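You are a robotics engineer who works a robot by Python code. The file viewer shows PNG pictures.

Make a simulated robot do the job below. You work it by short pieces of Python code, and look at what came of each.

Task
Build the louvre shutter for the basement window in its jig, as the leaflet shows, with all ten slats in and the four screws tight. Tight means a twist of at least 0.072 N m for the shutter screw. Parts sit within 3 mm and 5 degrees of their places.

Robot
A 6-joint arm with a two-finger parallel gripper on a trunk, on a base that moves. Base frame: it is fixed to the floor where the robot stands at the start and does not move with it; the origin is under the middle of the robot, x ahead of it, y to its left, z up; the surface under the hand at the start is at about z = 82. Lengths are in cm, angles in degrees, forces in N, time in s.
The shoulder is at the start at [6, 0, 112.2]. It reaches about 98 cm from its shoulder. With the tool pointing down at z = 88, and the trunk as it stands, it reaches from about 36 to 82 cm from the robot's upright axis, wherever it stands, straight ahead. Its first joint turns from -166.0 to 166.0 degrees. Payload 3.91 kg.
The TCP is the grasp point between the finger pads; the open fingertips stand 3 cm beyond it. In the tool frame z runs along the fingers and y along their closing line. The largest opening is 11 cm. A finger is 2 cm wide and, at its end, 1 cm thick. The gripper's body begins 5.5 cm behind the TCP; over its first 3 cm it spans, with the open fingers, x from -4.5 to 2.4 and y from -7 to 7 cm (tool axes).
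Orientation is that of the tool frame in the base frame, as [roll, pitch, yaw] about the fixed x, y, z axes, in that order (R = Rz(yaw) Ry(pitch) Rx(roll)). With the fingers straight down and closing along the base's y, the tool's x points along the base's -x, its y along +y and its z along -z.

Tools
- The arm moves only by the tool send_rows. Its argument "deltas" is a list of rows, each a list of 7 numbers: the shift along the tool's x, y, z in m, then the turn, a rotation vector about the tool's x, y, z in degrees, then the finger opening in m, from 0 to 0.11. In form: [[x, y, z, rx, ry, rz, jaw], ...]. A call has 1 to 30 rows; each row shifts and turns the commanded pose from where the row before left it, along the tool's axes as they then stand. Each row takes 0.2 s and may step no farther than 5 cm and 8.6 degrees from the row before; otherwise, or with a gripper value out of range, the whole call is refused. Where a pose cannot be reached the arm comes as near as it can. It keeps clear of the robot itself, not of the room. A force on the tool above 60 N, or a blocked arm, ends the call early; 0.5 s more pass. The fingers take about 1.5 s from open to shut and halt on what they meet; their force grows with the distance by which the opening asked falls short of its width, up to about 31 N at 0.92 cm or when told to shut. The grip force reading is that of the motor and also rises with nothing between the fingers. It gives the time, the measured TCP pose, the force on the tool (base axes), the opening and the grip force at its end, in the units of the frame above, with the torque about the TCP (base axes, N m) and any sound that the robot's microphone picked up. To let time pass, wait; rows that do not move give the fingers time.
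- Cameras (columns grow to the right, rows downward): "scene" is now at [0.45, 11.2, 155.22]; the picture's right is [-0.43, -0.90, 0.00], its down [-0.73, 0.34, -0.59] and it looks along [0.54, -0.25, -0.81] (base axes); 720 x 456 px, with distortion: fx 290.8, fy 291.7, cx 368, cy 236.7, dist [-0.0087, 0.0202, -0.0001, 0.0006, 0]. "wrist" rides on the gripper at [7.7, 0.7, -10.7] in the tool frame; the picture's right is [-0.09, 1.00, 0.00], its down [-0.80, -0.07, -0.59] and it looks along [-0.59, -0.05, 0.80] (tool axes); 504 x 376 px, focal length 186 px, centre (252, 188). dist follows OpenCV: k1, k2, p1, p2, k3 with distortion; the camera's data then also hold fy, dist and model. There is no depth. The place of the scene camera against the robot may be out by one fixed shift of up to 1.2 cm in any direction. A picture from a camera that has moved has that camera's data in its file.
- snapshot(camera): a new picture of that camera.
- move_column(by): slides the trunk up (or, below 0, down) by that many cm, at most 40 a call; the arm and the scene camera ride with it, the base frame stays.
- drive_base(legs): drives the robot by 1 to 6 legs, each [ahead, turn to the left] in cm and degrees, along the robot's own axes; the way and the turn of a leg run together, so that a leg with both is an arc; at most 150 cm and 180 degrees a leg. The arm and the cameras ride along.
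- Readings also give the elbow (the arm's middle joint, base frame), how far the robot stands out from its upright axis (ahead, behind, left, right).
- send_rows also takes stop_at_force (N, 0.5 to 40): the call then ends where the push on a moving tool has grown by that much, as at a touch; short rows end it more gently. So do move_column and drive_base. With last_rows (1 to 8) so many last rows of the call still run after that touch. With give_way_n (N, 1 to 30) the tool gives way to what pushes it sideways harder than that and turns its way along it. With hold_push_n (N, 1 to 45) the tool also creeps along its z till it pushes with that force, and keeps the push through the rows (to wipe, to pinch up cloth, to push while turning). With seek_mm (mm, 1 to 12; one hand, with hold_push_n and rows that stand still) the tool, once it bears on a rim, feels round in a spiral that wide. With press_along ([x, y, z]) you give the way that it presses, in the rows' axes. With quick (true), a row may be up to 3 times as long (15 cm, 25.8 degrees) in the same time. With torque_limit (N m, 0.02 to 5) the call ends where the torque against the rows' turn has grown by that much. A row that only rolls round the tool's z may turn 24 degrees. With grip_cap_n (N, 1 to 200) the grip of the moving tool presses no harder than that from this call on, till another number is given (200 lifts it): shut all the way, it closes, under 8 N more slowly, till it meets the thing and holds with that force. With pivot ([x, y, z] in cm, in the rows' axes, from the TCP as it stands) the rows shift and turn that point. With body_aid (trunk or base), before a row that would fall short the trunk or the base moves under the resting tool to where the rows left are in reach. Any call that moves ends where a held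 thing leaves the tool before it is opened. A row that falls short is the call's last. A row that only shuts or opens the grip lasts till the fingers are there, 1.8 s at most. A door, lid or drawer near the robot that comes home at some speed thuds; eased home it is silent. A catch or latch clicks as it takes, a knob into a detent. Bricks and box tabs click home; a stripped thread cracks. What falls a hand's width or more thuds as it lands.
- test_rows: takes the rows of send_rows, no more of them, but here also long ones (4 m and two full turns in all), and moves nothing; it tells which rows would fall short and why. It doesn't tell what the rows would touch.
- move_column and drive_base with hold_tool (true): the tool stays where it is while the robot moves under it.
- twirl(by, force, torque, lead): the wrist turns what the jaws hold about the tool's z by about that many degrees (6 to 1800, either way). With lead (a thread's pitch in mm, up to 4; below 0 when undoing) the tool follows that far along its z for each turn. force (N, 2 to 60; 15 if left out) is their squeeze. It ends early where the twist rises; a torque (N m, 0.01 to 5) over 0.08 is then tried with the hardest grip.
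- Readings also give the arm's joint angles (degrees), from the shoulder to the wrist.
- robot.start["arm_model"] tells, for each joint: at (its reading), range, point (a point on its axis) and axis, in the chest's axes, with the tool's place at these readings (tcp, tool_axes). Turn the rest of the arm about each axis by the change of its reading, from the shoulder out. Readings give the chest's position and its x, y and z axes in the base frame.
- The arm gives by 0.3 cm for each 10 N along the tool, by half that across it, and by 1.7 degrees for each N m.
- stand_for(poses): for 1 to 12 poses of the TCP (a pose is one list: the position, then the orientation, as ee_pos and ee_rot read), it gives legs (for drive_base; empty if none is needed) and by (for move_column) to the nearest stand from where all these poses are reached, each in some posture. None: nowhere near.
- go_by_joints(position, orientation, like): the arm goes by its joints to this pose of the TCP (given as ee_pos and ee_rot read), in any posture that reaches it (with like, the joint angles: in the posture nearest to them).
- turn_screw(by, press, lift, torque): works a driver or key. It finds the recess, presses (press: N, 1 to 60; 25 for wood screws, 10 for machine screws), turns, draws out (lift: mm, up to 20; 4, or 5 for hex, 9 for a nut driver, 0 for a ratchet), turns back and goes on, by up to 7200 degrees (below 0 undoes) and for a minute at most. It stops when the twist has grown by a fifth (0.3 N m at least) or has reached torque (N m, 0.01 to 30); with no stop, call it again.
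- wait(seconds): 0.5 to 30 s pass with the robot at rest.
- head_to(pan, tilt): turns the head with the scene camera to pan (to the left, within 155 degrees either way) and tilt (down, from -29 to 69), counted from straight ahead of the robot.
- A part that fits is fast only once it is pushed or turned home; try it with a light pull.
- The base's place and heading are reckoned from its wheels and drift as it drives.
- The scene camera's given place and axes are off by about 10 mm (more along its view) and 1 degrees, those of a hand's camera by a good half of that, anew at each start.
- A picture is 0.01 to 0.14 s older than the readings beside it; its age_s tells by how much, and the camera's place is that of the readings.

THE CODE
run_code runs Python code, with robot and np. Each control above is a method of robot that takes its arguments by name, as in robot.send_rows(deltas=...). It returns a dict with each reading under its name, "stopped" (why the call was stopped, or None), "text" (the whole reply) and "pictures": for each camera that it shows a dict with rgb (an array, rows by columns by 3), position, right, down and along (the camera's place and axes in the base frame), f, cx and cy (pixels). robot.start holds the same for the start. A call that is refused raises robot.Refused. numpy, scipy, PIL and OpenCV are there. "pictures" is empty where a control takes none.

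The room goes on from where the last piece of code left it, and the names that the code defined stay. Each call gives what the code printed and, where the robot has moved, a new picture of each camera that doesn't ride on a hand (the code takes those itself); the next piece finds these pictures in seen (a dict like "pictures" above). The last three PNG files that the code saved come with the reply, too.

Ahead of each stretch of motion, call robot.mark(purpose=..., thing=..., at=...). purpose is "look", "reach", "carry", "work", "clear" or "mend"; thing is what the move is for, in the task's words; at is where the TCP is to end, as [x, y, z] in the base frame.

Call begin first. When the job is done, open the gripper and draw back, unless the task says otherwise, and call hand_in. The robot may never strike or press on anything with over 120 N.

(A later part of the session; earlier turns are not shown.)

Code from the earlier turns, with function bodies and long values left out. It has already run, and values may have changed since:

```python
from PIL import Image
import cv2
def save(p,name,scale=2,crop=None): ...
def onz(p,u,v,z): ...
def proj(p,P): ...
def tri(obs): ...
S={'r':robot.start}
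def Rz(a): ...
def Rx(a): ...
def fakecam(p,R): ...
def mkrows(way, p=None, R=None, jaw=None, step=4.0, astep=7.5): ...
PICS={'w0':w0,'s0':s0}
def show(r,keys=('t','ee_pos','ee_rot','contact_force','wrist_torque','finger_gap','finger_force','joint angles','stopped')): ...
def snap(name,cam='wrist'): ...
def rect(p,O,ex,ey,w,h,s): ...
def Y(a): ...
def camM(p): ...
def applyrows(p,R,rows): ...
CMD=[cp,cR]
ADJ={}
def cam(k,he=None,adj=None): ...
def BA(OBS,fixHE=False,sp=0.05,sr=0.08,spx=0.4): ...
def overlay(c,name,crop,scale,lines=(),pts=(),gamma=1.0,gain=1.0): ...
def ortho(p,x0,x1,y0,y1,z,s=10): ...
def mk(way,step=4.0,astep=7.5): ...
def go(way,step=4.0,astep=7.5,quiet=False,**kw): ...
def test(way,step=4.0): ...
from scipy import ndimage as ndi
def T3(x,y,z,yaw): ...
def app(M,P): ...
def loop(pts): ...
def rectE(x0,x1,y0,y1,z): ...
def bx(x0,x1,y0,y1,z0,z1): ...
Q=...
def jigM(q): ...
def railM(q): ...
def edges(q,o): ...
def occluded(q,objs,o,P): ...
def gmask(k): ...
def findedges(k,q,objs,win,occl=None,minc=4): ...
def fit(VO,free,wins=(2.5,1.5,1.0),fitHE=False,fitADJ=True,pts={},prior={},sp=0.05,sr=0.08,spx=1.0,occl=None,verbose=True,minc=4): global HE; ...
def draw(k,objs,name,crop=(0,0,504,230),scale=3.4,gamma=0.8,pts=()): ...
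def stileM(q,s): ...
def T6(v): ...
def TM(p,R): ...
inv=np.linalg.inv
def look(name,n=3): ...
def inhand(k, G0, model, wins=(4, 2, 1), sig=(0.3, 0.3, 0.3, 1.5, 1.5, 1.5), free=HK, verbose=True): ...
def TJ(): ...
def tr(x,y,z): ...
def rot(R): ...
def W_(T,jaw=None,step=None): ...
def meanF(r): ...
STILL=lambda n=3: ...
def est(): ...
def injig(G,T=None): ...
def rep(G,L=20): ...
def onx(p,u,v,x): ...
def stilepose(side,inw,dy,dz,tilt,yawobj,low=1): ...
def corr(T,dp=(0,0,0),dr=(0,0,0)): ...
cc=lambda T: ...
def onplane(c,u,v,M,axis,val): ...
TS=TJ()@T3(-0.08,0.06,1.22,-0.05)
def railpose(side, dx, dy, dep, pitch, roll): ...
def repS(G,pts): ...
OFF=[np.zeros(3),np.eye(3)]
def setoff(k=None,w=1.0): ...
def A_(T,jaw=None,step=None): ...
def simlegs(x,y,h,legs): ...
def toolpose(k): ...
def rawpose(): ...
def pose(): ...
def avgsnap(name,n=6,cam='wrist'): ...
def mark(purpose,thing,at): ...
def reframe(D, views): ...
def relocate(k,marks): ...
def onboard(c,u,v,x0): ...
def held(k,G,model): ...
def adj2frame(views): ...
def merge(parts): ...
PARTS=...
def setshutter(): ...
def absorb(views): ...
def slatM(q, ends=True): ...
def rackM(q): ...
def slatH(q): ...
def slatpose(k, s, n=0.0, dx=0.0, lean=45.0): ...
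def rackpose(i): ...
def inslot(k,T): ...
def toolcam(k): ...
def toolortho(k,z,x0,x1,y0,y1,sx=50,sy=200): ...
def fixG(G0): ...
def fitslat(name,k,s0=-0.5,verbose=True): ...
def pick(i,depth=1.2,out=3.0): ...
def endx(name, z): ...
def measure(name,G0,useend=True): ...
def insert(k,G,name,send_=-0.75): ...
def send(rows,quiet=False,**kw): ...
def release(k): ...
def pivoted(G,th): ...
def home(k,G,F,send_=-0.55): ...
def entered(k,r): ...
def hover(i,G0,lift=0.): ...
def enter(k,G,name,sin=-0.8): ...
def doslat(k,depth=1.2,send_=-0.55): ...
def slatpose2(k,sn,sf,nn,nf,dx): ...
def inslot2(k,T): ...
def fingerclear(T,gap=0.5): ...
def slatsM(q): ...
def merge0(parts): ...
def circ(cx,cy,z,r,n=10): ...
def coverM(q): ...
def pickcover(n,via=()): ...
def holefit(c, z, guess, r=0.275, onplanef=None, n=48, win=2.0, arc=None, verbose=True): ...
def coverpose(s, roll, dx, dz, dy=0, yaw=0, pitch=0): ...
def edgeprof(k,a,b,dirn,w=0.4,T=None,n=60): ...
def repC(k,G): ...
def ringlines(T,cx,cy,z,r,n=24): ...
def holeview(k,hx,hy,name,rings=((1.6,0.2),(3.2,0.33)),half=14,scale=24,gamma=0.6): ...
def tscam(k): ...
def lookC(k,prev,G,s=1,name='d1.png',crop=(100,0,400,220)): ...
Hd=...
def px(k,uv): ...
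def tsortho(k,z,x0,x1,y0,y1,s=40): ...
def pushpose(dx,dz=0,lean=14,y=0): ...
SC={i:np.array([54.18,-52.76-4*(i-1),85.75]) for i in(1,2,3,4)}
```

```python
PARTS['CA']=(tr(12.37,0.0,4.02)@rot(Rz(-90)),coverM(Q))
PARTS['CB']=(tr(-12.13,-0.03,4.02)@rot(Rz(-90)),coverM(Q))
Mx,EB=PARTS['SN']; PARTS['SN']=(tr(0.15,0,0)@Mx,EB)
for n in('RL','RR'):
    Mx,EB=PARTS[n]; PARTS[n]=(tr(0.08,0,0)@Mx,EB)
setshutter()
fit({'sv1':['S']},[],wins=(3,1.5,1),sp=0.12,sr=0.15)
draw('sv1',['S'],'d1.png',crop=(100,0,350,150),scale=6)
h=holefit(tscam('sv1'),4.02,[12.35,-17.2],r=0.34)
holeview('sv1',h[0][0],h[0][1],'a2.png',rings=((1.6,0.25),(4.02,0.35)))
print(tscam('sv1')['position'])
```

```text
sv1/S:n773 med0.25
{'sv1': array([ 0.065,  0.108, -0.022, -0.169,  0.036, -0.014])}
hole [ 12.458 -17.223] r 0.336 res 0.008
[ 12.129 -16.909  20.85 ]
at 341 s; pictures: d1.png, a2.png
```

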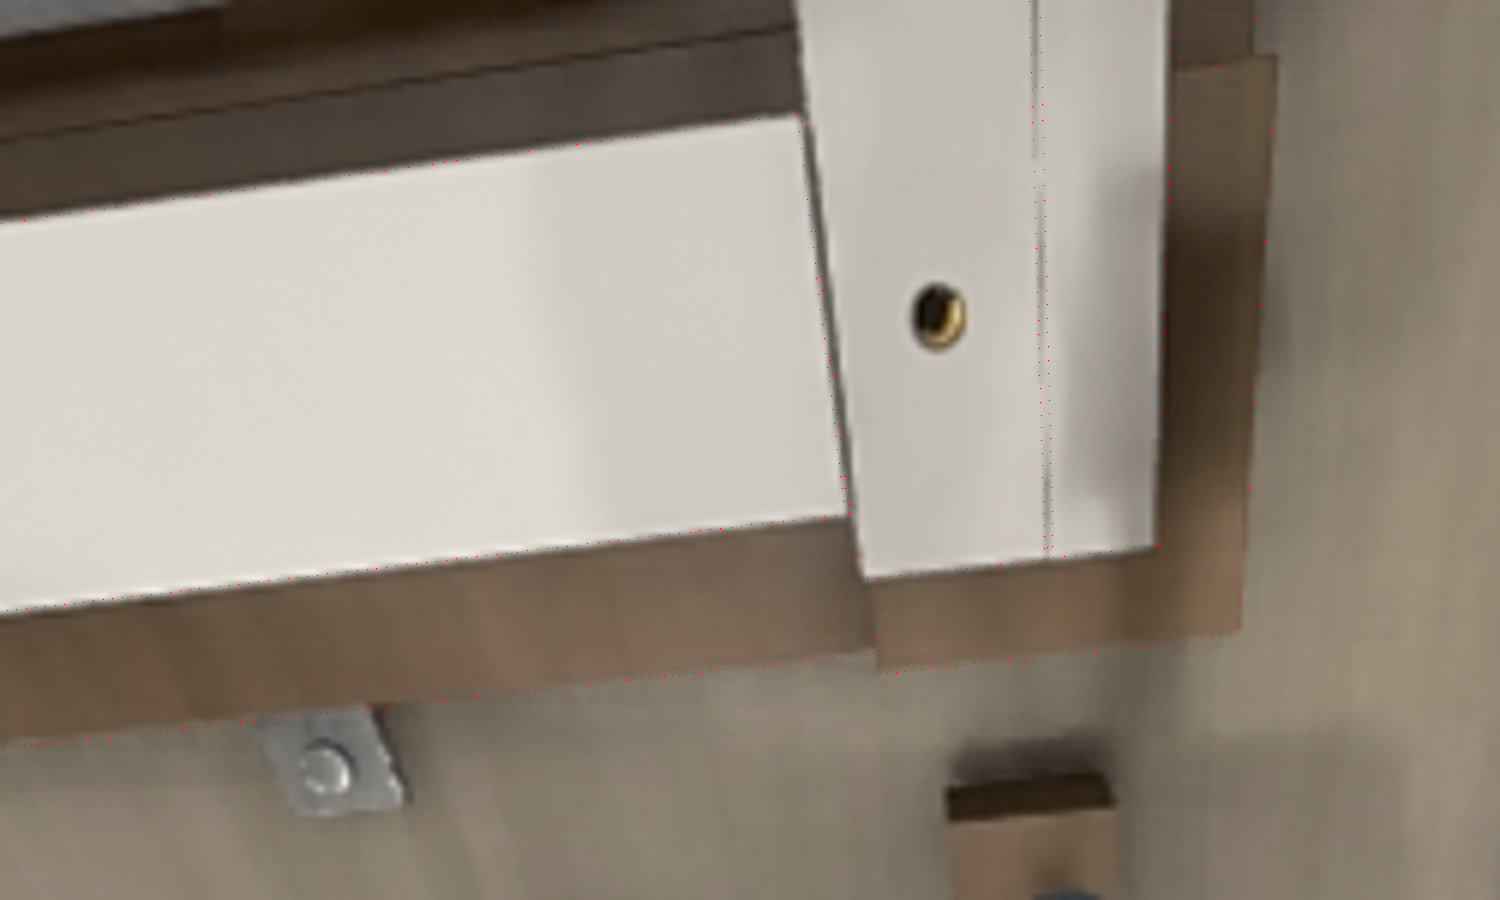

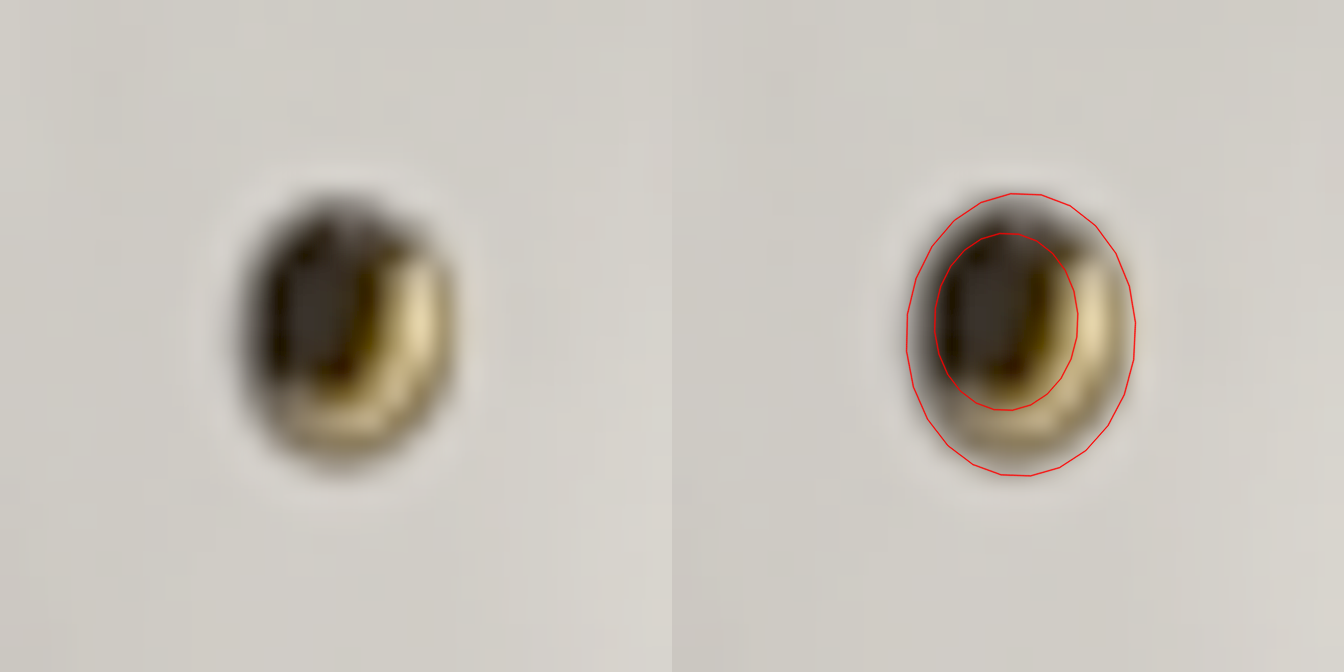

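```python
HOLE={'FR':np.array([12.458-0.05,-17.223+0.03,4.02])}
OFF[0]=np.array([0.0,-0.05,-0.3]); OFF[1]=np.eye(3)
Tg=TM(np.array([SC[1][0],SC[1][1],85.8-0.45+3.0]),Y(-90))
r=go([A_(tr(0,0,2.2)@Tg,2.2,2.0),A_(tr(0,0,1.2)@Tg,2.2,0.5)]+STILL(2))
look('sp1',6); 
fit({'sp1':['S']},[],wins=(2,1.5,1),sp=0.08,sr=0.1)
overlay(cam('sp1'),'a1.png',(220,110,300,210),12,pts=[SC[1],SC[2],SC[1]-[0,0,1.95]]); save(PICS['sp1'],'a2.png',2.5,crop=(0,0,504,230))
```

```text
t: 342.0 | ee_pos: [53.06, -52.91, 89.33] | ee_rot: [179.9, -0.2, 89.5] | contact_force: [0.4, 0.0, 0.2] | wrist_torque: [-0.02, -0.04, 0.0] | finger_gap: 2.2 | finger_force: 0.1 | joint angles: [3.7, 51.3, 0.0, 85.4, 0.1, 43.2, 68.1] | stopped: None
   >> mean force: [0.46, -0.08, -0.48] / joints allow a turn about the tool's z of: [100.0, -240.0]
   meas-cmd [0.16  0.082 0.08 ] [ 0.2   -0.1   -0.097]

sp1/S:n519 med0.32
{'sp1': array([ 0.034,  0.1  , -0.136, -0.108,  0.009,  0.253])}
at 342 s; pictures: scene, a1.png, a2.png
```

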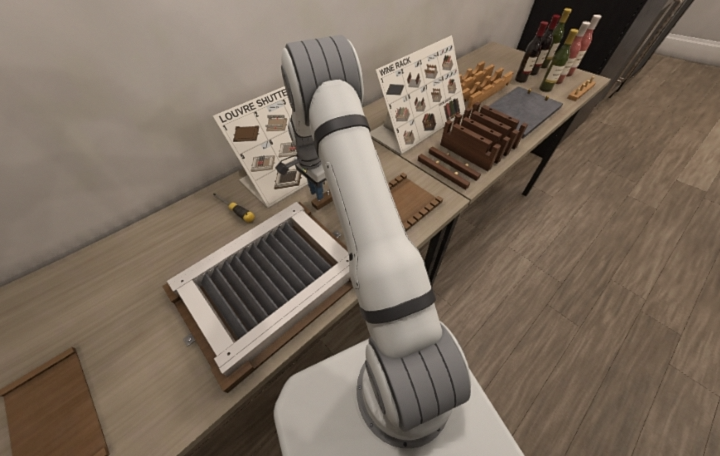

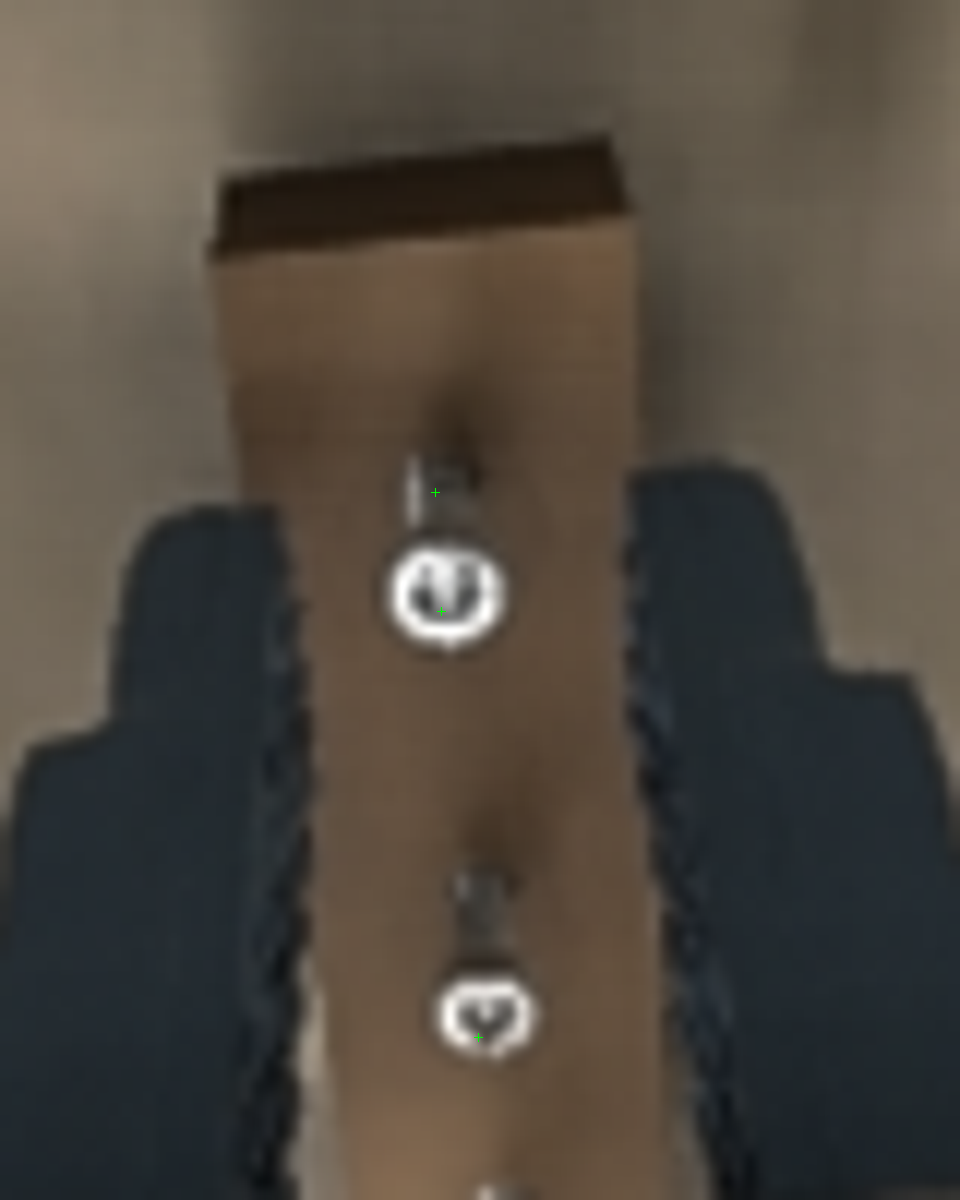

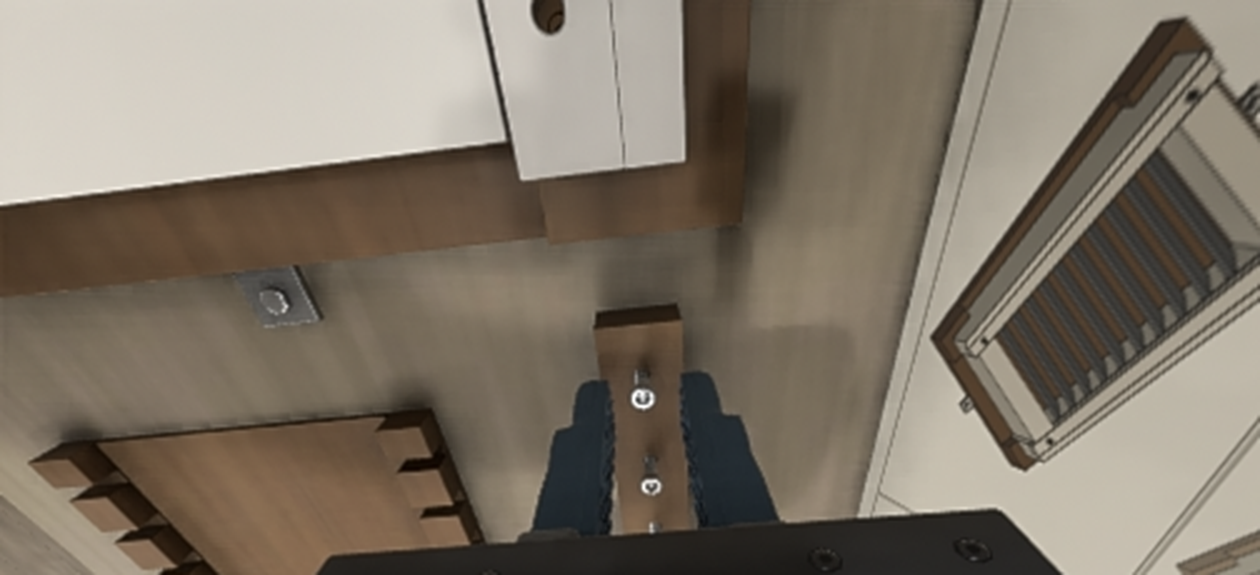

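```python
def headpx(k,uv,R=7.5,thr=None):
    img=PICS[k]['rgb'].astype(np.float32); s=8
    u0,v0=int(uv[0])-10,int(uv[1])-10
    a=cv2.resize(img[v0:v0+21,u0:u0+21,2],None,fx=s,fy=s,interpolation=cv2.INTER_CUBIC)
    thr=thr or (np.percentile(a,97)+np.median(a))/2
    yy,xx=np.mgrid[:a.shape[0],:a.shape[1]]; m=(a>thr)&(np.hypot((xx+.5)/s+u0-uv[0],(yy+.5)/s+v0-uv[1])<R)
    lab,n=ndi.label(m); big=1+np.argmax(ndi.sum(m,lab,range(1,n+1))); cnt=cv2.convexHull(np.argwhere(lab==big)[:,::-1].astype(np.int32))
    mm=cv2.fillConvexPoly(np.zeros(a.shape,np.uint8),cnt,1)>0
    return np.array([(xx[mm].mean()+.5)/s+u0,(yy[mm].mean()+.5)/s+v0]),np.ptp(xx[mm])/s,np.ptp(yy[mm])/s
h1=headpx('sp1',(257.2,159.6),R=6); h2=headpx('sp1',(220+486/12,110+1015/12),R=5.5); print(h1,h2)
tc=toolcam('sp1'); Tt=TM(*cam('sp1')['tool']); print(Tt[:3,3],PICS['sp1']['tp'][0])
for z in(3.4,3.5,3.6,3.7,3.8):
    a=onz(tc,*h1[0],z); b=onz(tc,*h2[0],z); print(z,a,b,np.linalg.norm(a-b).round(3),app(Tt,a),'dia',np.linalg.norm(onz(tc,h1[0][0]-h1[1]/2,h1[0][1],z)-onz(tc,h1[0][0]+h1[1]/2,h1[0][1],z)).round(3))
for i,h in((1,h1),(2,h2)):
    X,e=tri([(cam(k),*px(k,uv)) for k,uv in Hd[i].items()]+[(cam('sp1'),*h[0])]*3); print(X,e)
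# block corners
for uv,z in(((211,259),83.8),((636,215),83.8),((222,184),82),((610,135),82)): print(onz(cam('sp1'),220+uv[0]/12,110+uv[1]/12,z))
```

```text
(array([257.132, 159.64 ]), np.float64(9.0), np.float64(7.875)) (array([260.51 , 194.686]), np.float64(7.875), np.float64(6.25))
[ 54.331 -52.597  89.124] [ 54.296 -52.697  89.26 ]
3.4 [-0.052 -0.111  3.4  ] [-3.966 -0.084  3.4  ] 3.914 [ 54.221 -52.647  85.724] dia 0.779
3.5 [-0.106 -0.113  3.5  ] [-4.047 -0.085  3.5  ] 3.941 [ 54.219 -52.701  85.624] dia 0.784
3.6 [-0.16  -0.115  3.6  ] [-4.127 -0.087  3.6  ] 3.968 [ 54.218 -52.755  85.524] dia 0.79
3.7 [-0.213 -0.117  3.7  ] [-4.208 -0.089  3.7  ] 3.995 [ 54.216 -52.808  85.424] dia 0.795
3.8 [-0.267 -0.119  3.8  ] [-4.289 -0.09   3.8  ] 4.022 [ 54.214 -52.862  85.324] dia 0.8
[ 54.209 -52.731  85.612] [array([-0.1, -0.4]), array([0.4, 0. ]), array([0.1, 0.2]), array([ 0.3, -0.2]), array([-0.9,  1.3]), array([-0.1,  0.3]), array([-0.1,  0.3]), array([-0.1,  0.3])]
[ 54.24  -56.718  85.594] [array([ 0.1, -0.4]), array([ 0.5, -0. ]), array([0.5, 0.1]), array([-0. , -0.1]), array([-1.2,  1.3]), array([-0.1,  0.4]), array([-0.1,  0.4]), array([-0.1,  0.4])]
[ 52.669 -50.72   83.8  ]
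[ 55.819 -50.686  83.8  ]
[ 52.645 -50.755  82.   ]
[ 55.778 -50.658  82.   ]
at 342 s; pictures: none, as the robot has not moved
```

```python
def toolmove(d,jaw=None,step=0.4,still=2,**kw):
    return go([(CMD[0]+CMD[1]@np.array(d,float),None,jaw,step)]+STILL(still),**kw)
toolmove([-0.13,-0.12,1.0],jaw=1.8)
look('sq1',6); h=headpx('sq1',(257.5,165),R=7); print(h)
tc=toolcam('sq1'); print(PICS['sq1']['tp'][0])
for z in(2.4,2.5,2.6,2.7): print(z,onz(tc,*h[0],z))
overlay(tc,'a1.png',(220,120,300,200),12,pts=[[0,0,2.55],[0,0,4.4]])
```

```text
t: 343.0 | ee_pos: [52.79, -52.99, 88.45] | ee_rot: [180.0, -0.2, 89.5] | contact_force: [0.2, 0.0, 0.1] | wrist_torque: [0.0, 0.0, 0.03] | finger_gap: 1.81 | finger_force: 0.1 | joint angles: [3.9, 52.1, 0.0, 85.6, 0.1, 42.3, 67.9] | stopped: None
   >> mean force: [-0.33, 0.35, -0.34] / joints allow a turn about the tool's z of: [100.0, -240.0]
   meas-cmd [0.01 0.13 0.2 ] [ 0.2   -0.    -0.097]
(array([261.784, 165.439]), np.float64(5.75), np.float64(4.875))
[ 54.025 -52.773  88.455]
2.4 [-0.086  0.246  2.4  ]
2.5 [-0.144  0.247  2.5  ]
2.6 [-0.202  0.248  2.6  ]
2.7 [-0.26   0.248  2.7  ]
at 343 s; pictures: scene, a1.png
```

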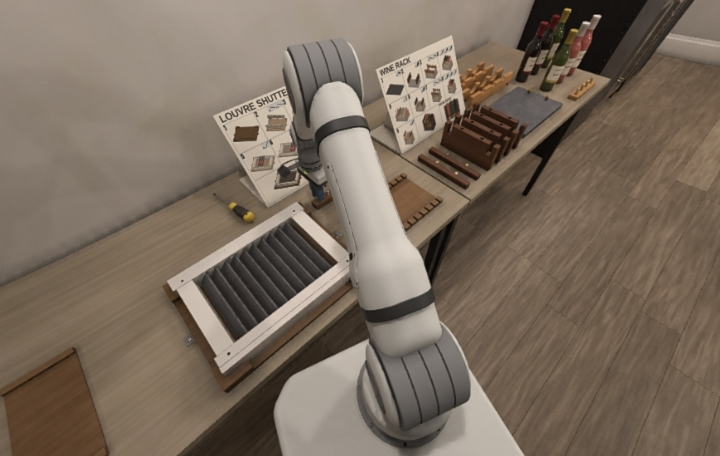

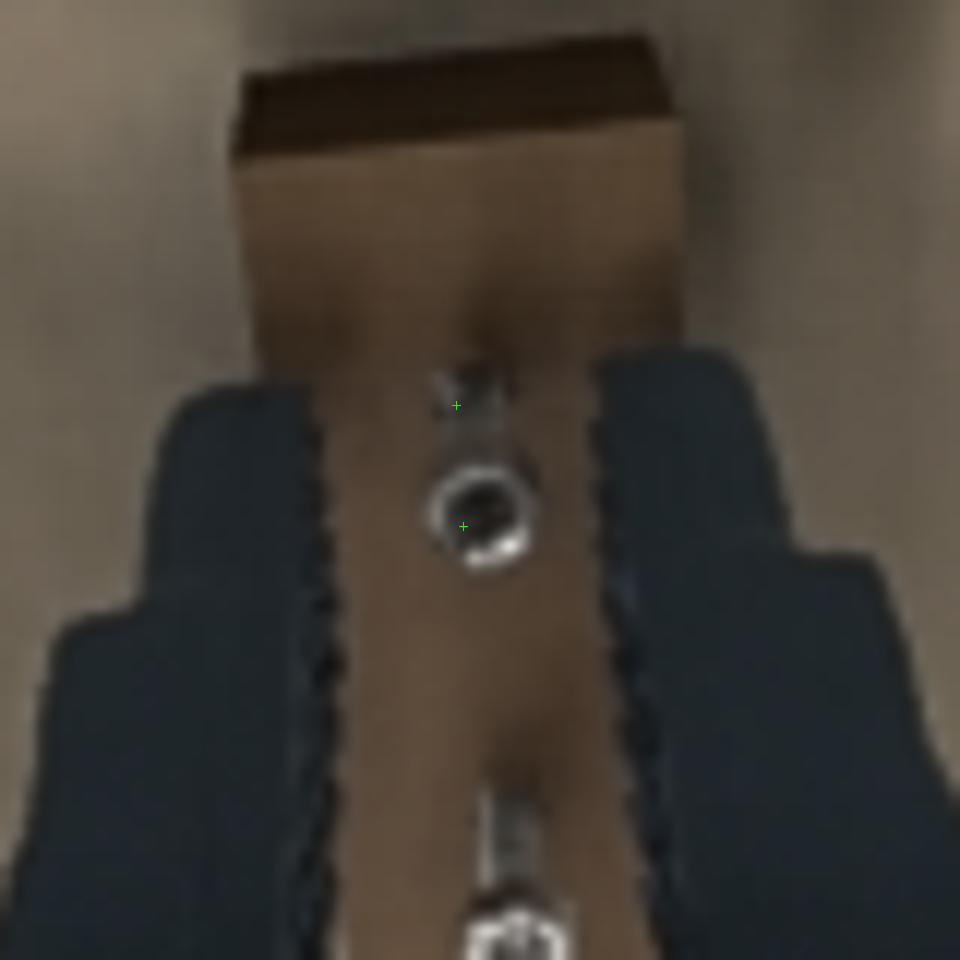

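```python
def headxy(c,z,guess=(0,0),span=0.4):
    img=np.minimum(c['rgb'][...,2].astype(np.float32),130); a=np.arange(32)*2*np.pi/32
    def sc(x,y):
        o=0
        for r,w in((0.33,1),(0.53,-0.6),(0.12,-0.4)):
            uv=(proj(c,np.c_[x+r*np.cos(a),y+r*np.sin(a),np.full(32,z)])-0.5).astype(np.float32)
            o+=w*cv2.remap(img,uv[None,:,0],uv[None,:,1],cv2.INTER_LINEAR).mean()
        return o
    g=np.arange(-span,span+.001,0.02); best=max((sc(guess[0]+dx,guess[1]+dy),guess[0]+dx,guess[1]+dy) for dx in g for dy in g)
    return np.round(best,3)
print(headxy(toolcam('sq1'),2.7),headxy(toolcam('sp1'),3.55))
toolmove([0.0,0.06,0.2],jaw=1.5,still=1)
look('sr1',5); print(PICS['sr1']['tcp'][0],cam('sr1')['tool'][0],headxy(toolcam('sr1'),2.55))
overlay(toolcam('sr1'),'a1.png',(220,120,300,200),10,pts=[[0,0,2.55],[0,0,4.4]])
```

```text
[50.581 -0.02   0.12 ] [48.791 -0.16  -0.12 ]
t: 343.5 | ee_pos: [52.86, -53.0, 88.14] | ee_rot: [180.0, -0.2, 89.5] | contact_force: [0.2, 0.8, -0.3] | wrist_torque: [-0.01, -0.01, -0.01] | finger_gap: 1.48 | finger_force: 0.1 | joint angles: [3.9, 52.5, 0.0, 85.2, 0.1, 42.3, 67.9] | stopped: None
   >> joints allow a turn about the tool's z of: [100.0, -240.0]
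   meas-cmd [0.021 0.12  0.09 ] [ 0.2   -0.    -0.097]
[ 52.86 -53.    88.14] [ 54.126 -52.833  88.121] [26.365 -0.02  -0.02 ]
at 344 s; pictures: scene, a1.png
```

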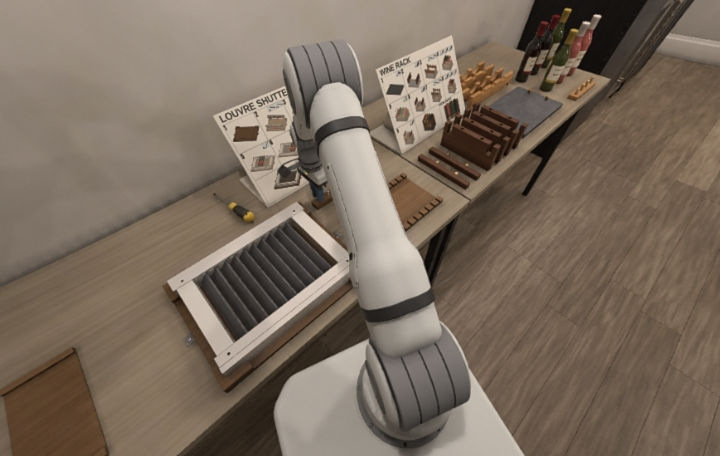

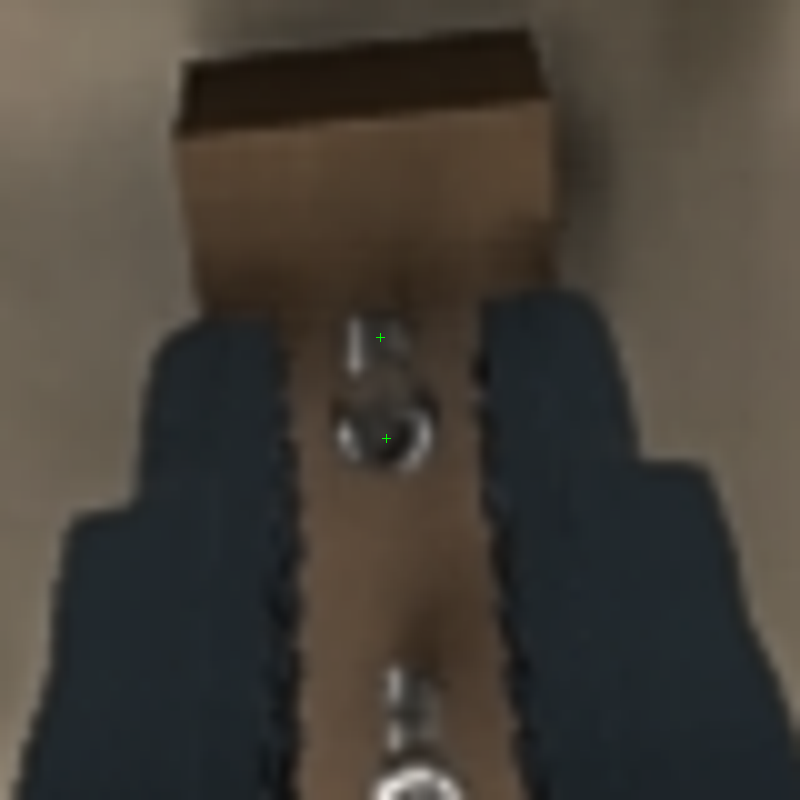

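```python
r=go([(None,None,0)]+STILL(1))
look('sg1',4)
mark('carry','screw',app(TS,HOLE['FR'])+[0,0,3.5])
r=go([(CMD[0]+[0,0,2.0],None,None,0.5),(CMD[0]+[0,0,5.2],None,None,1.6)]+STILL(2),stop_at_force=6)
look('si1',6)
a=overlay(toolcam('sg1'),None,(230,120,290,190),11,pts=[[0,0,2.55],[0,0,4.4]],gamma=0.7)
b=overlay(toolcam('si1'),None,(230,120,290,190),11,pts=[[0,0,2.55],[0,0,4.4],[0,0,5.9]],gamma=0.7)
Image.fromarray(np.hstack([a,b])).save('a1.png')
```

```text
t: 344.3 | ee_pos: [52.81, -53.01, 88.14] | ee_rot: [180.0, -0.2, 89.5] | contact_force: [-0.8, -0.1, 1.3] | wrist_torque: [-0.01, 0.01, -0.02] | finger_gap: 0.81 | finger_force: 31.1 | joint angles: [4.0, 52.5, 0.0, 85.3, 0.1, 42.3, 67.9] | stopped: None
   >> mean force: [0.05, -0.12, 0.37] / joints allow a turn about the tool's z of: [100.0, -240.0]
   meas-cmd [-0.029  0.11   0.09 ] [ 0.2   -0.    -0.097]
t: 347.0 | ee_pos: [52.73, -53.06, 93.55] | ee_rot: [180.0, -0.2, 89.5] | contact_force: [-0.1, -0.3, 0.7] | wrist_torque: [0.04, -0.04, 0.03] | finger_gap: 0.81 | finger_force: 31.0 | joint angles: [4.0, 47.4, 0.0, 85.5, 0.1, 47.1, 67.9] | stopped: None
   >> mean force: [0.0, 0.01, 0.13] / joints allow a turn about the tool's z of: [100.0, -240.0]
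   meas-cmd [-0.109  0.059  0.3  ] [ 0.2   -0.    -0.097]
at 347 s; pictures: scene, a1.png
```

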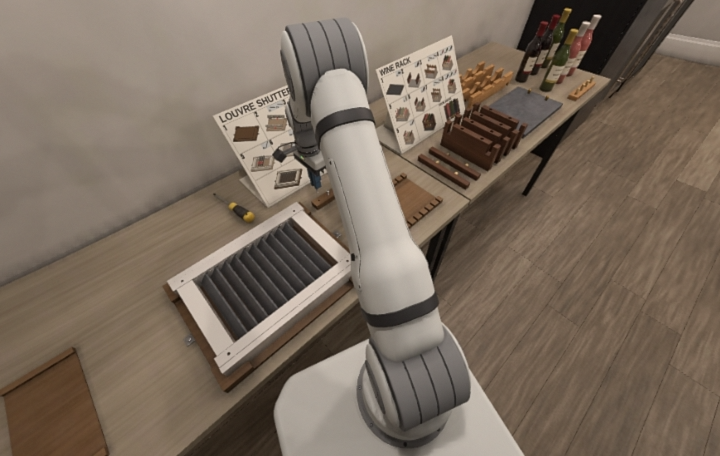

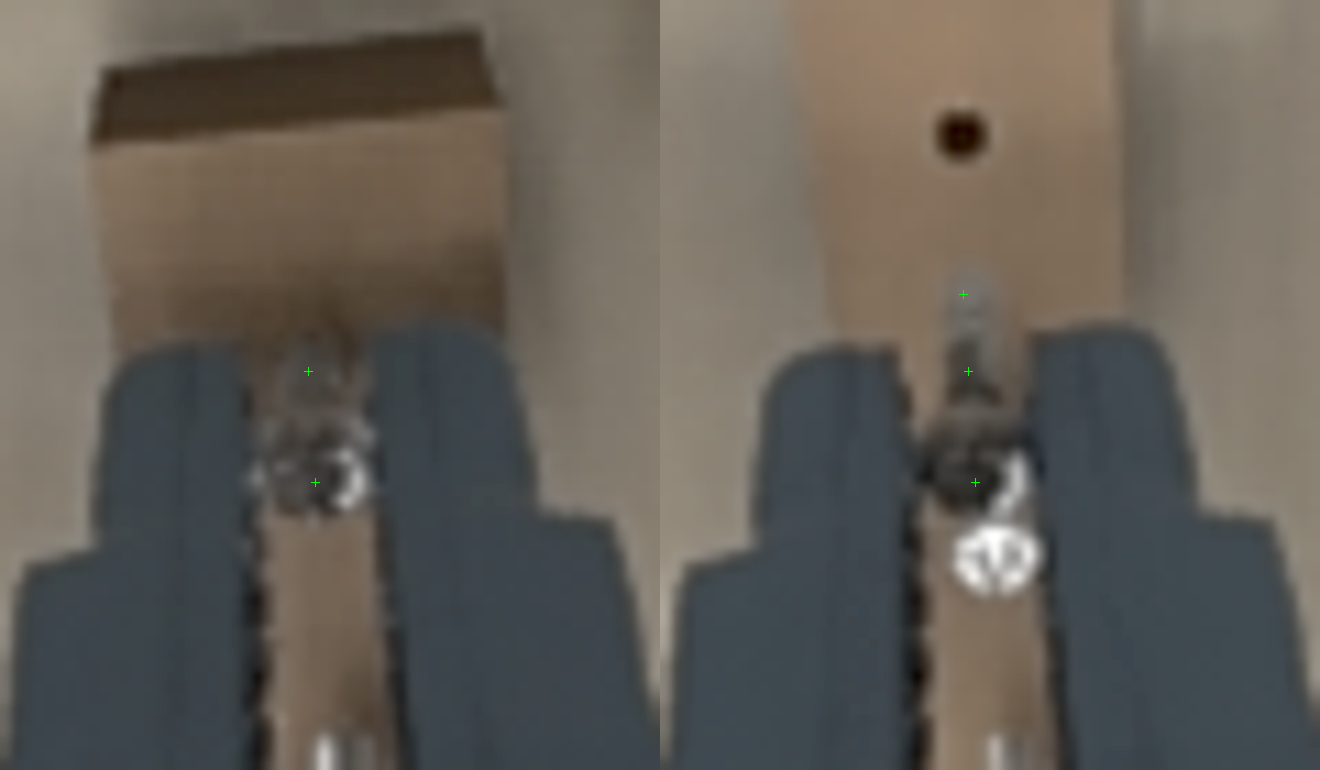

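```python
ZT=5.9
def screwpose(h,tipz,R=None):
    R=Y(-90) if R is None else R
    P=app(TS,np.array([h[0],h[1],tipz])); return TM(P+[0,0,ZT],R)
OFF[0]=np.array([-0.02,-0.18,-0.2])
T=screwpose(HOLE['FR'],4.02+0.9)
r=go([(CMD[0]+[-0.2,2,0.9],None,None,2.5),A_(tr(0,-0.3,0.5)@T,None,3),A_(T,None,0.3)]+STILL(2))
look('sh1',6)
fit({'sh1':['S']},[],wins=(2,1.5,1),sp=0.08,sr=0.1)
def holetool(k,zt=None,arc=None):
    # hole in the tool frame, on the cover's plane as the view's pose puts it
    Tt=TM(*cam(k)['tool']); zt=zt or Tt[2,3]-87.24; return zt
tc=toolcam('sh1'); zt=holetool('sh1'); Hh=app(inv(TM(*cam('sh1')['tool']))@TS,HOLE['FR']); print('hole in tool by model',Hh)
overlay(tc,'a1.png',(235,122,280,172),20,pts=[[0,0,2.5],[0,0,5.9],Hh],gamma=0.8)
```

```text
t: 348.7 | ee_pos: [51.88, -43.24, 94.04] | ee_rot: [180.0, -0.2, 89.5] | contact_force: [0.2, -0.2, 0.2] | wrist_torque: [-0.03, 0.01, 0.01] | finger_gap: 0.81 | finger_force: 30.8 | joint angles: [-4.7, 42.5, 0.0, 94.8, 0.1, 42.7, 76.5] | stopped: None
   >> mean force: [-0.1, 0.37, 0.12] / joints allow a turn about the tool's z of: [90.0, -250.0]
   meas-cmd [0.046 0.09  0.2  ] [ 0.2   -0.    -0.097]

sh1/S:n899 med0.29
{'sh1': array([ 0.09 ,  0.067,  0.033, -0.116,  0.104, -0.039])}
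hole in tool by model [ 0.034 -0.099  6.769]
at 349 s; pictures: scene, a1.png
```

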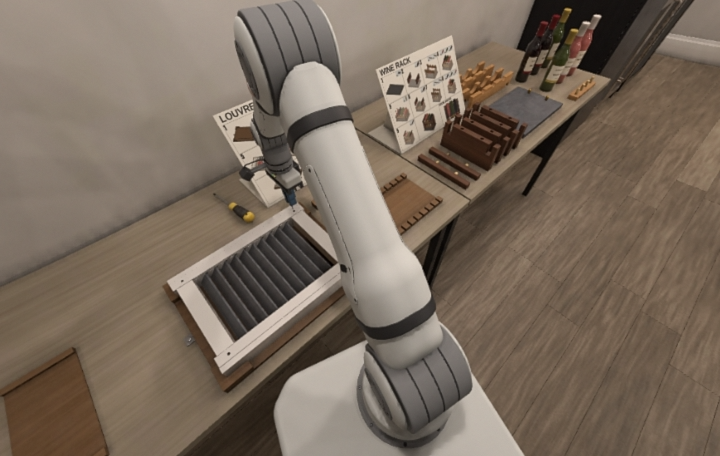

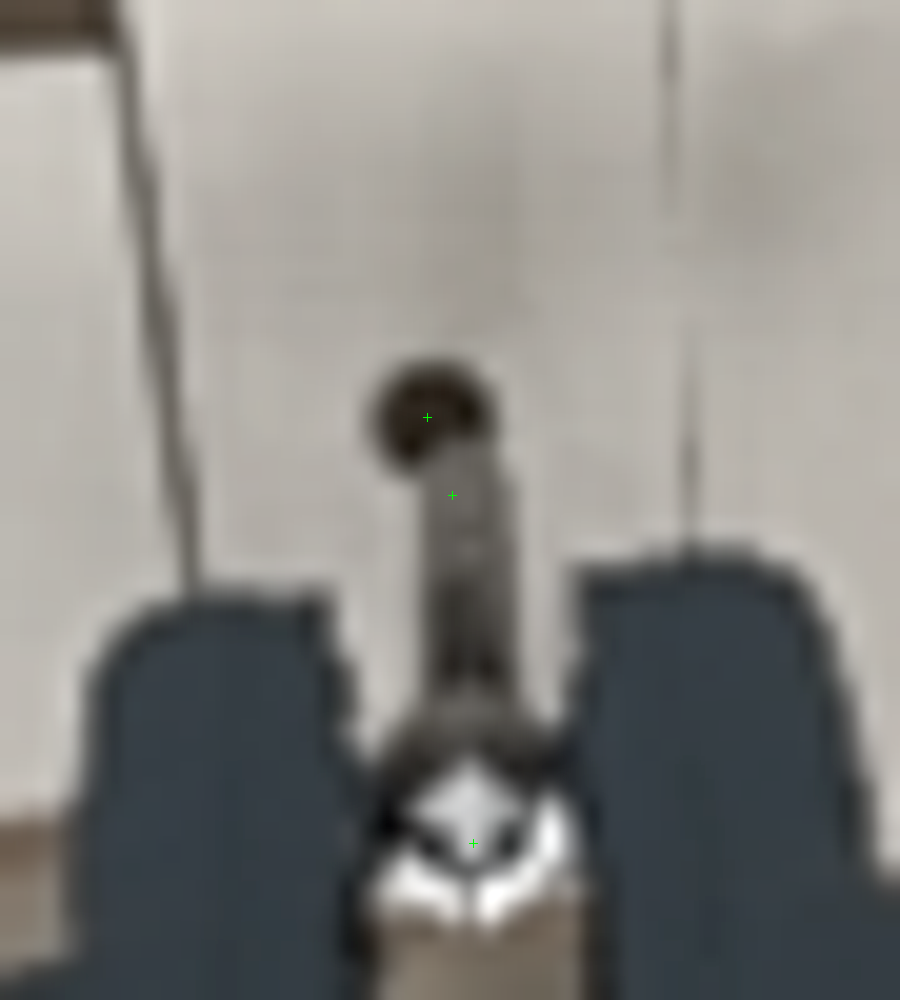

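```python
TIP=onz(tc,235+466/20,122+483/20,5.9); print('tip',TIP, 'head',onz(tc,235+468/20,122+838/20,2.55))
toolmove([-0.03,-0.11,0.62],step=0.32)
def lookS(k,hole,prev=None,name='a1.png',n=6):
    look(k,n)
    if prev: ADJ[k]=ADJ[prev].copy()
    fit({k:['S']},[],wins=(2,1.5,1),sp=0.08,sr=0.1,verbose=False)
    Hh=app(inv(TM(*cam(k)['tool']))@TS,HOLE[hole]); print(k,'hole in tool',Hh,'minus tip',Hh-TIP,'ADJ',ADJ[k])
    tc=toolcam(k); L=ringlines(np.eye(4),*TIP,0.25)+ringlines(np.eye(4),*Hh,0.35)
    a=overlay(tc,None,(240,130,275,172),18,gamma=0.8); b=overlay(tc,None,(240,130,275,172),18,lines=L,gamma=0.8)
    Image.fromarray(np.hstack([a,b])).save(name); return Hh
Hh=lookS('sj1','FR','sh1')
```

```text
tip [0.057 0.07  5.9  ] head [-0.    -0.022  2.55 ]
t: 349.6 | ee_pos: [51.59, -43.46, 93.37] | ee_rot: [180.0, -0.2, 89.5] | contact_force: [-0.3, 0.1, 0.7] | wrist_torque: [0.02, -0.04, 0.0] | finger_gap: 0.81 | finger_force: 30.8 | joint angles: [-4.6, 42.9, 0.0, 95.2, 0.1, 42.0, 76.4] | stopped: None
   >> mean force: [0.49, 0.07, -0.35] / joints allow a turn about the tool's z of: [90.0, -250.0]
   meas-cmd [-0.132 -0.102  0.15 ] [ 0.2   -0.    -0.097]
sj1 hole in tool [0.104 0.088 6.192] minus tip [0.047 0.018 0.292] ADJ [ 0.122  0.171  0.085 -0.097  0.139 -0.086]
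at 350 s; pictures: scene, a1.png
```

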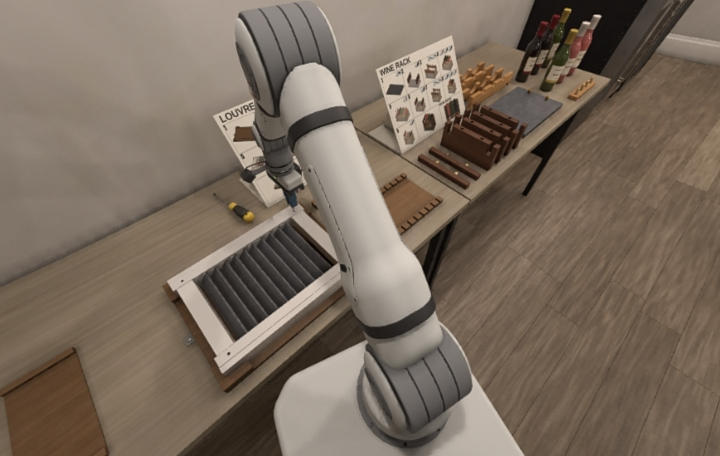

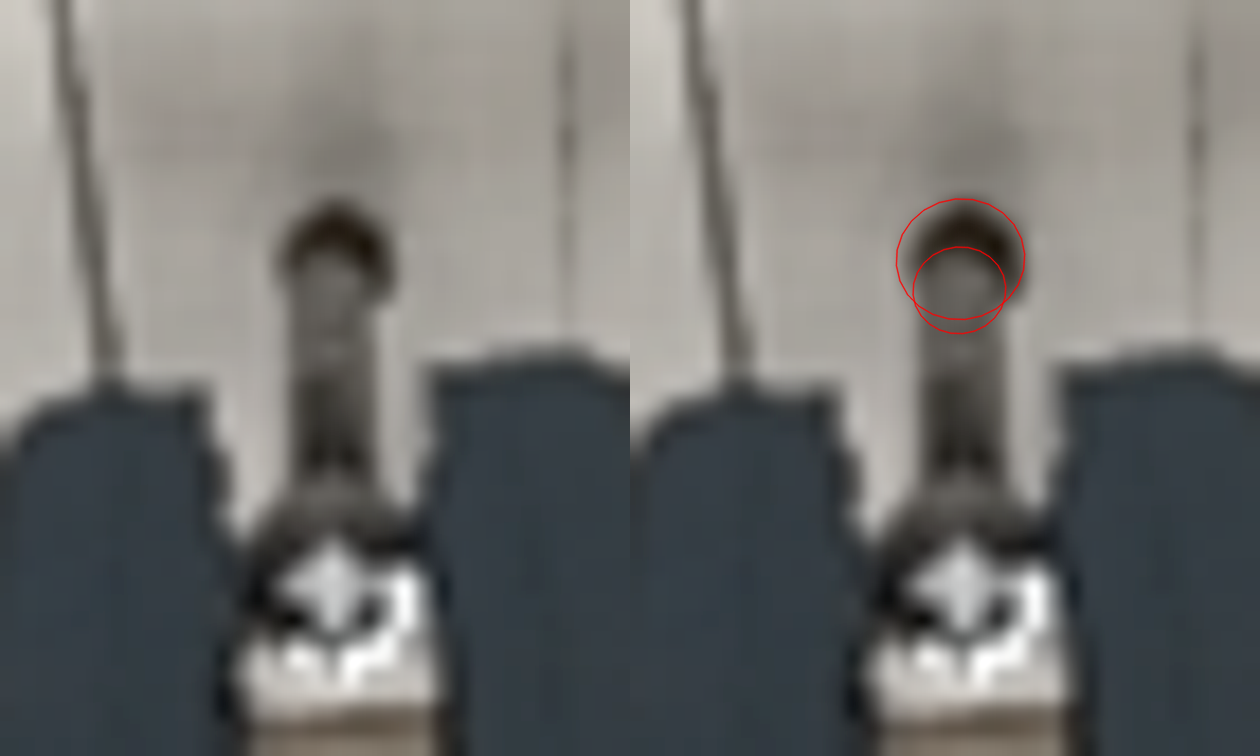

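```python
z0=pose()[0][2]
r=go([(CMD[0]+[0,0.02,-0.7],None,None,0.18),(CMD[0]+[0,0.02,-2.3],None,None,0.4),(CMD[0]+[0,0.02,-3.0],None,None,0.12)]+STILL(2),stop_at_force=3)
print('sank',z0-pose()[0][2])
Hh=lookS('sk1','FR','sj1')
```

```text
t: 353.1 | ee_pos: [51.73, -43.3, 90.69] | ee_rot: [-179.9, -0.2, 89.5] | contact_force: [0.0, 1.2, 1.9] | wrist_torque: [0.02, 0.04, 0.04] | finger_gap: 0.81 | finger_force: 31.2 | joint angles: [-4.6, 45.8, 0.0, 95.0, 0.1, 39.3, 76.5] | stopped: stopped in row 15: the force on the tool changed by as much as was asked; the commanded pose now lies on the row's line, as far along as the tool got
   >> joints allow a turn about the tool's z of: [90.0, -250.0] / stopped in row 15: the force on the tool changed by as much as was asked; the commanded pose now lies on the row's line, as far along as the tool got
   meas-cmd [0.007 0.039 0.   ] [ 0.2    0.1   -0.097]
sank 2.680000000000007
sk1 hole in tool [ 0.052 -0.013  3.332] minus tip [-0.005 -0.083 -2.568] ADJ [ 0.112  0.059  0.004 -0.037  0.146 -0.117]
at 353 s; pictures: scene, a1.png
```

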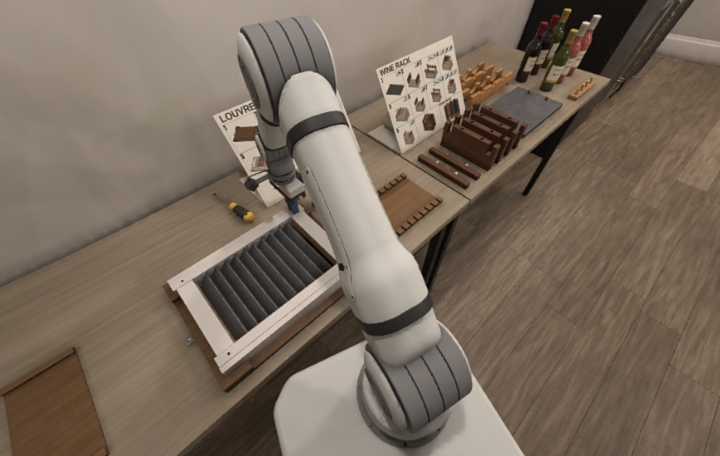

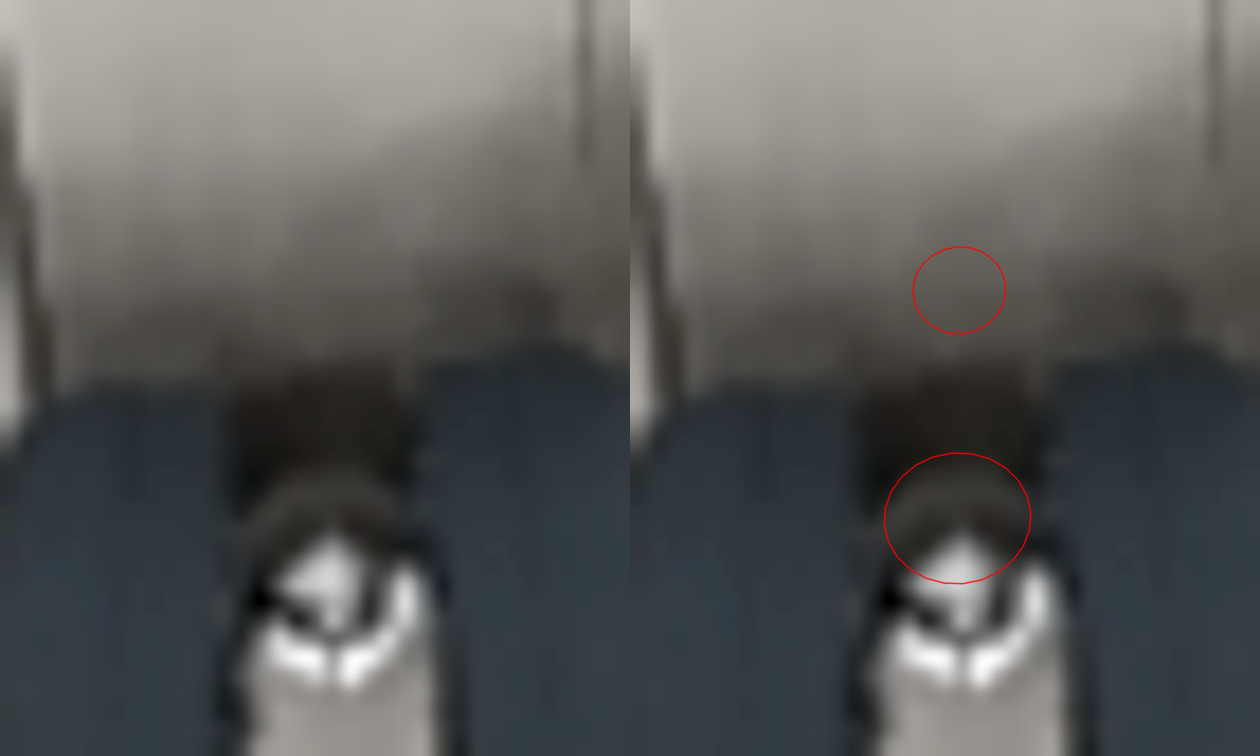

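```python
def tw(**kw):
    z0=pose()[0][2]
    r=robot.twirl(**kw); S['r']=r; CMD[0],CMD[1]=pose(); S['jaw']=r['finger_gap']; show(r); print('   dz',pose()[0][2]-z0); return r
mark('work','screw',pose()[0]-[0,0,0.3])
r=tw(by=720,force=15,lead=0.8)
print(r['text'])
look('st1',6); save(PICS['st1'],'a2.png',2.5,crop=(0,0,504,230))
overlay(toolcam('st1'),'a1.png',(230,130,290,185),16,pts=[[0,0,2.55]],gamma=0.6)
```

```text
t: 396.6 | ee_pos: [51.72, -43.19, 90.38] | ee_rot: [-180.0, -0.1, 88.8] | contact_force: [0.2, 0.4, 0.2] | wrist_torque: [-0.01, -0.01, 0.01] | finger_gap: 1.52 | finger_force: 0.4 | joint angles: [-4.8, 45.9, 0.0, 95.1, 0.0, 39.0, 77.4] | stopped: None
   >> mean force: [-0.12, -0.09, 0.47] / fingers rolled: 720.0 / strokes: 5
   dz -0.3100000000000023
t: 396.6
ee_pos: [51.72, -43.19, 90.38]
ee_rot: [-180.0, -0.1, 88.8]
contact_force: [0.2, 0.4, 0.2]
mean force: [-0.12, -0.09, 0.47]
wrist_torque: [-0.01, -0.01, 0.01]
finger_gap: 1.52
finger_force: 0.4
joint angles: [-4.8, 45.9, 0.0, 95.1, 0.0, 39.0, 77.4]
elbow: [26.24, -36.77, 137.04]
trunk travel left (down, up): [-54.7, 6.3]
robot x, y, heading: [-9.98, -27.47, -18.8]
stands out: [69.5, 26.0, 26.3, 26.3]
chest position: [-9.82, -27.55, 112.25]
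chest axes: [[0.948, -0.3182, -0.0002], [0.3182, 0.948, 0.0], [0.0002, 0.0, 1.0]]
head pan, tilt: [-25.2, 53.8]
fingers rolled: 720.0
strokes: 5
at 397 s; pictures: scene, a2.png, a1.png
```

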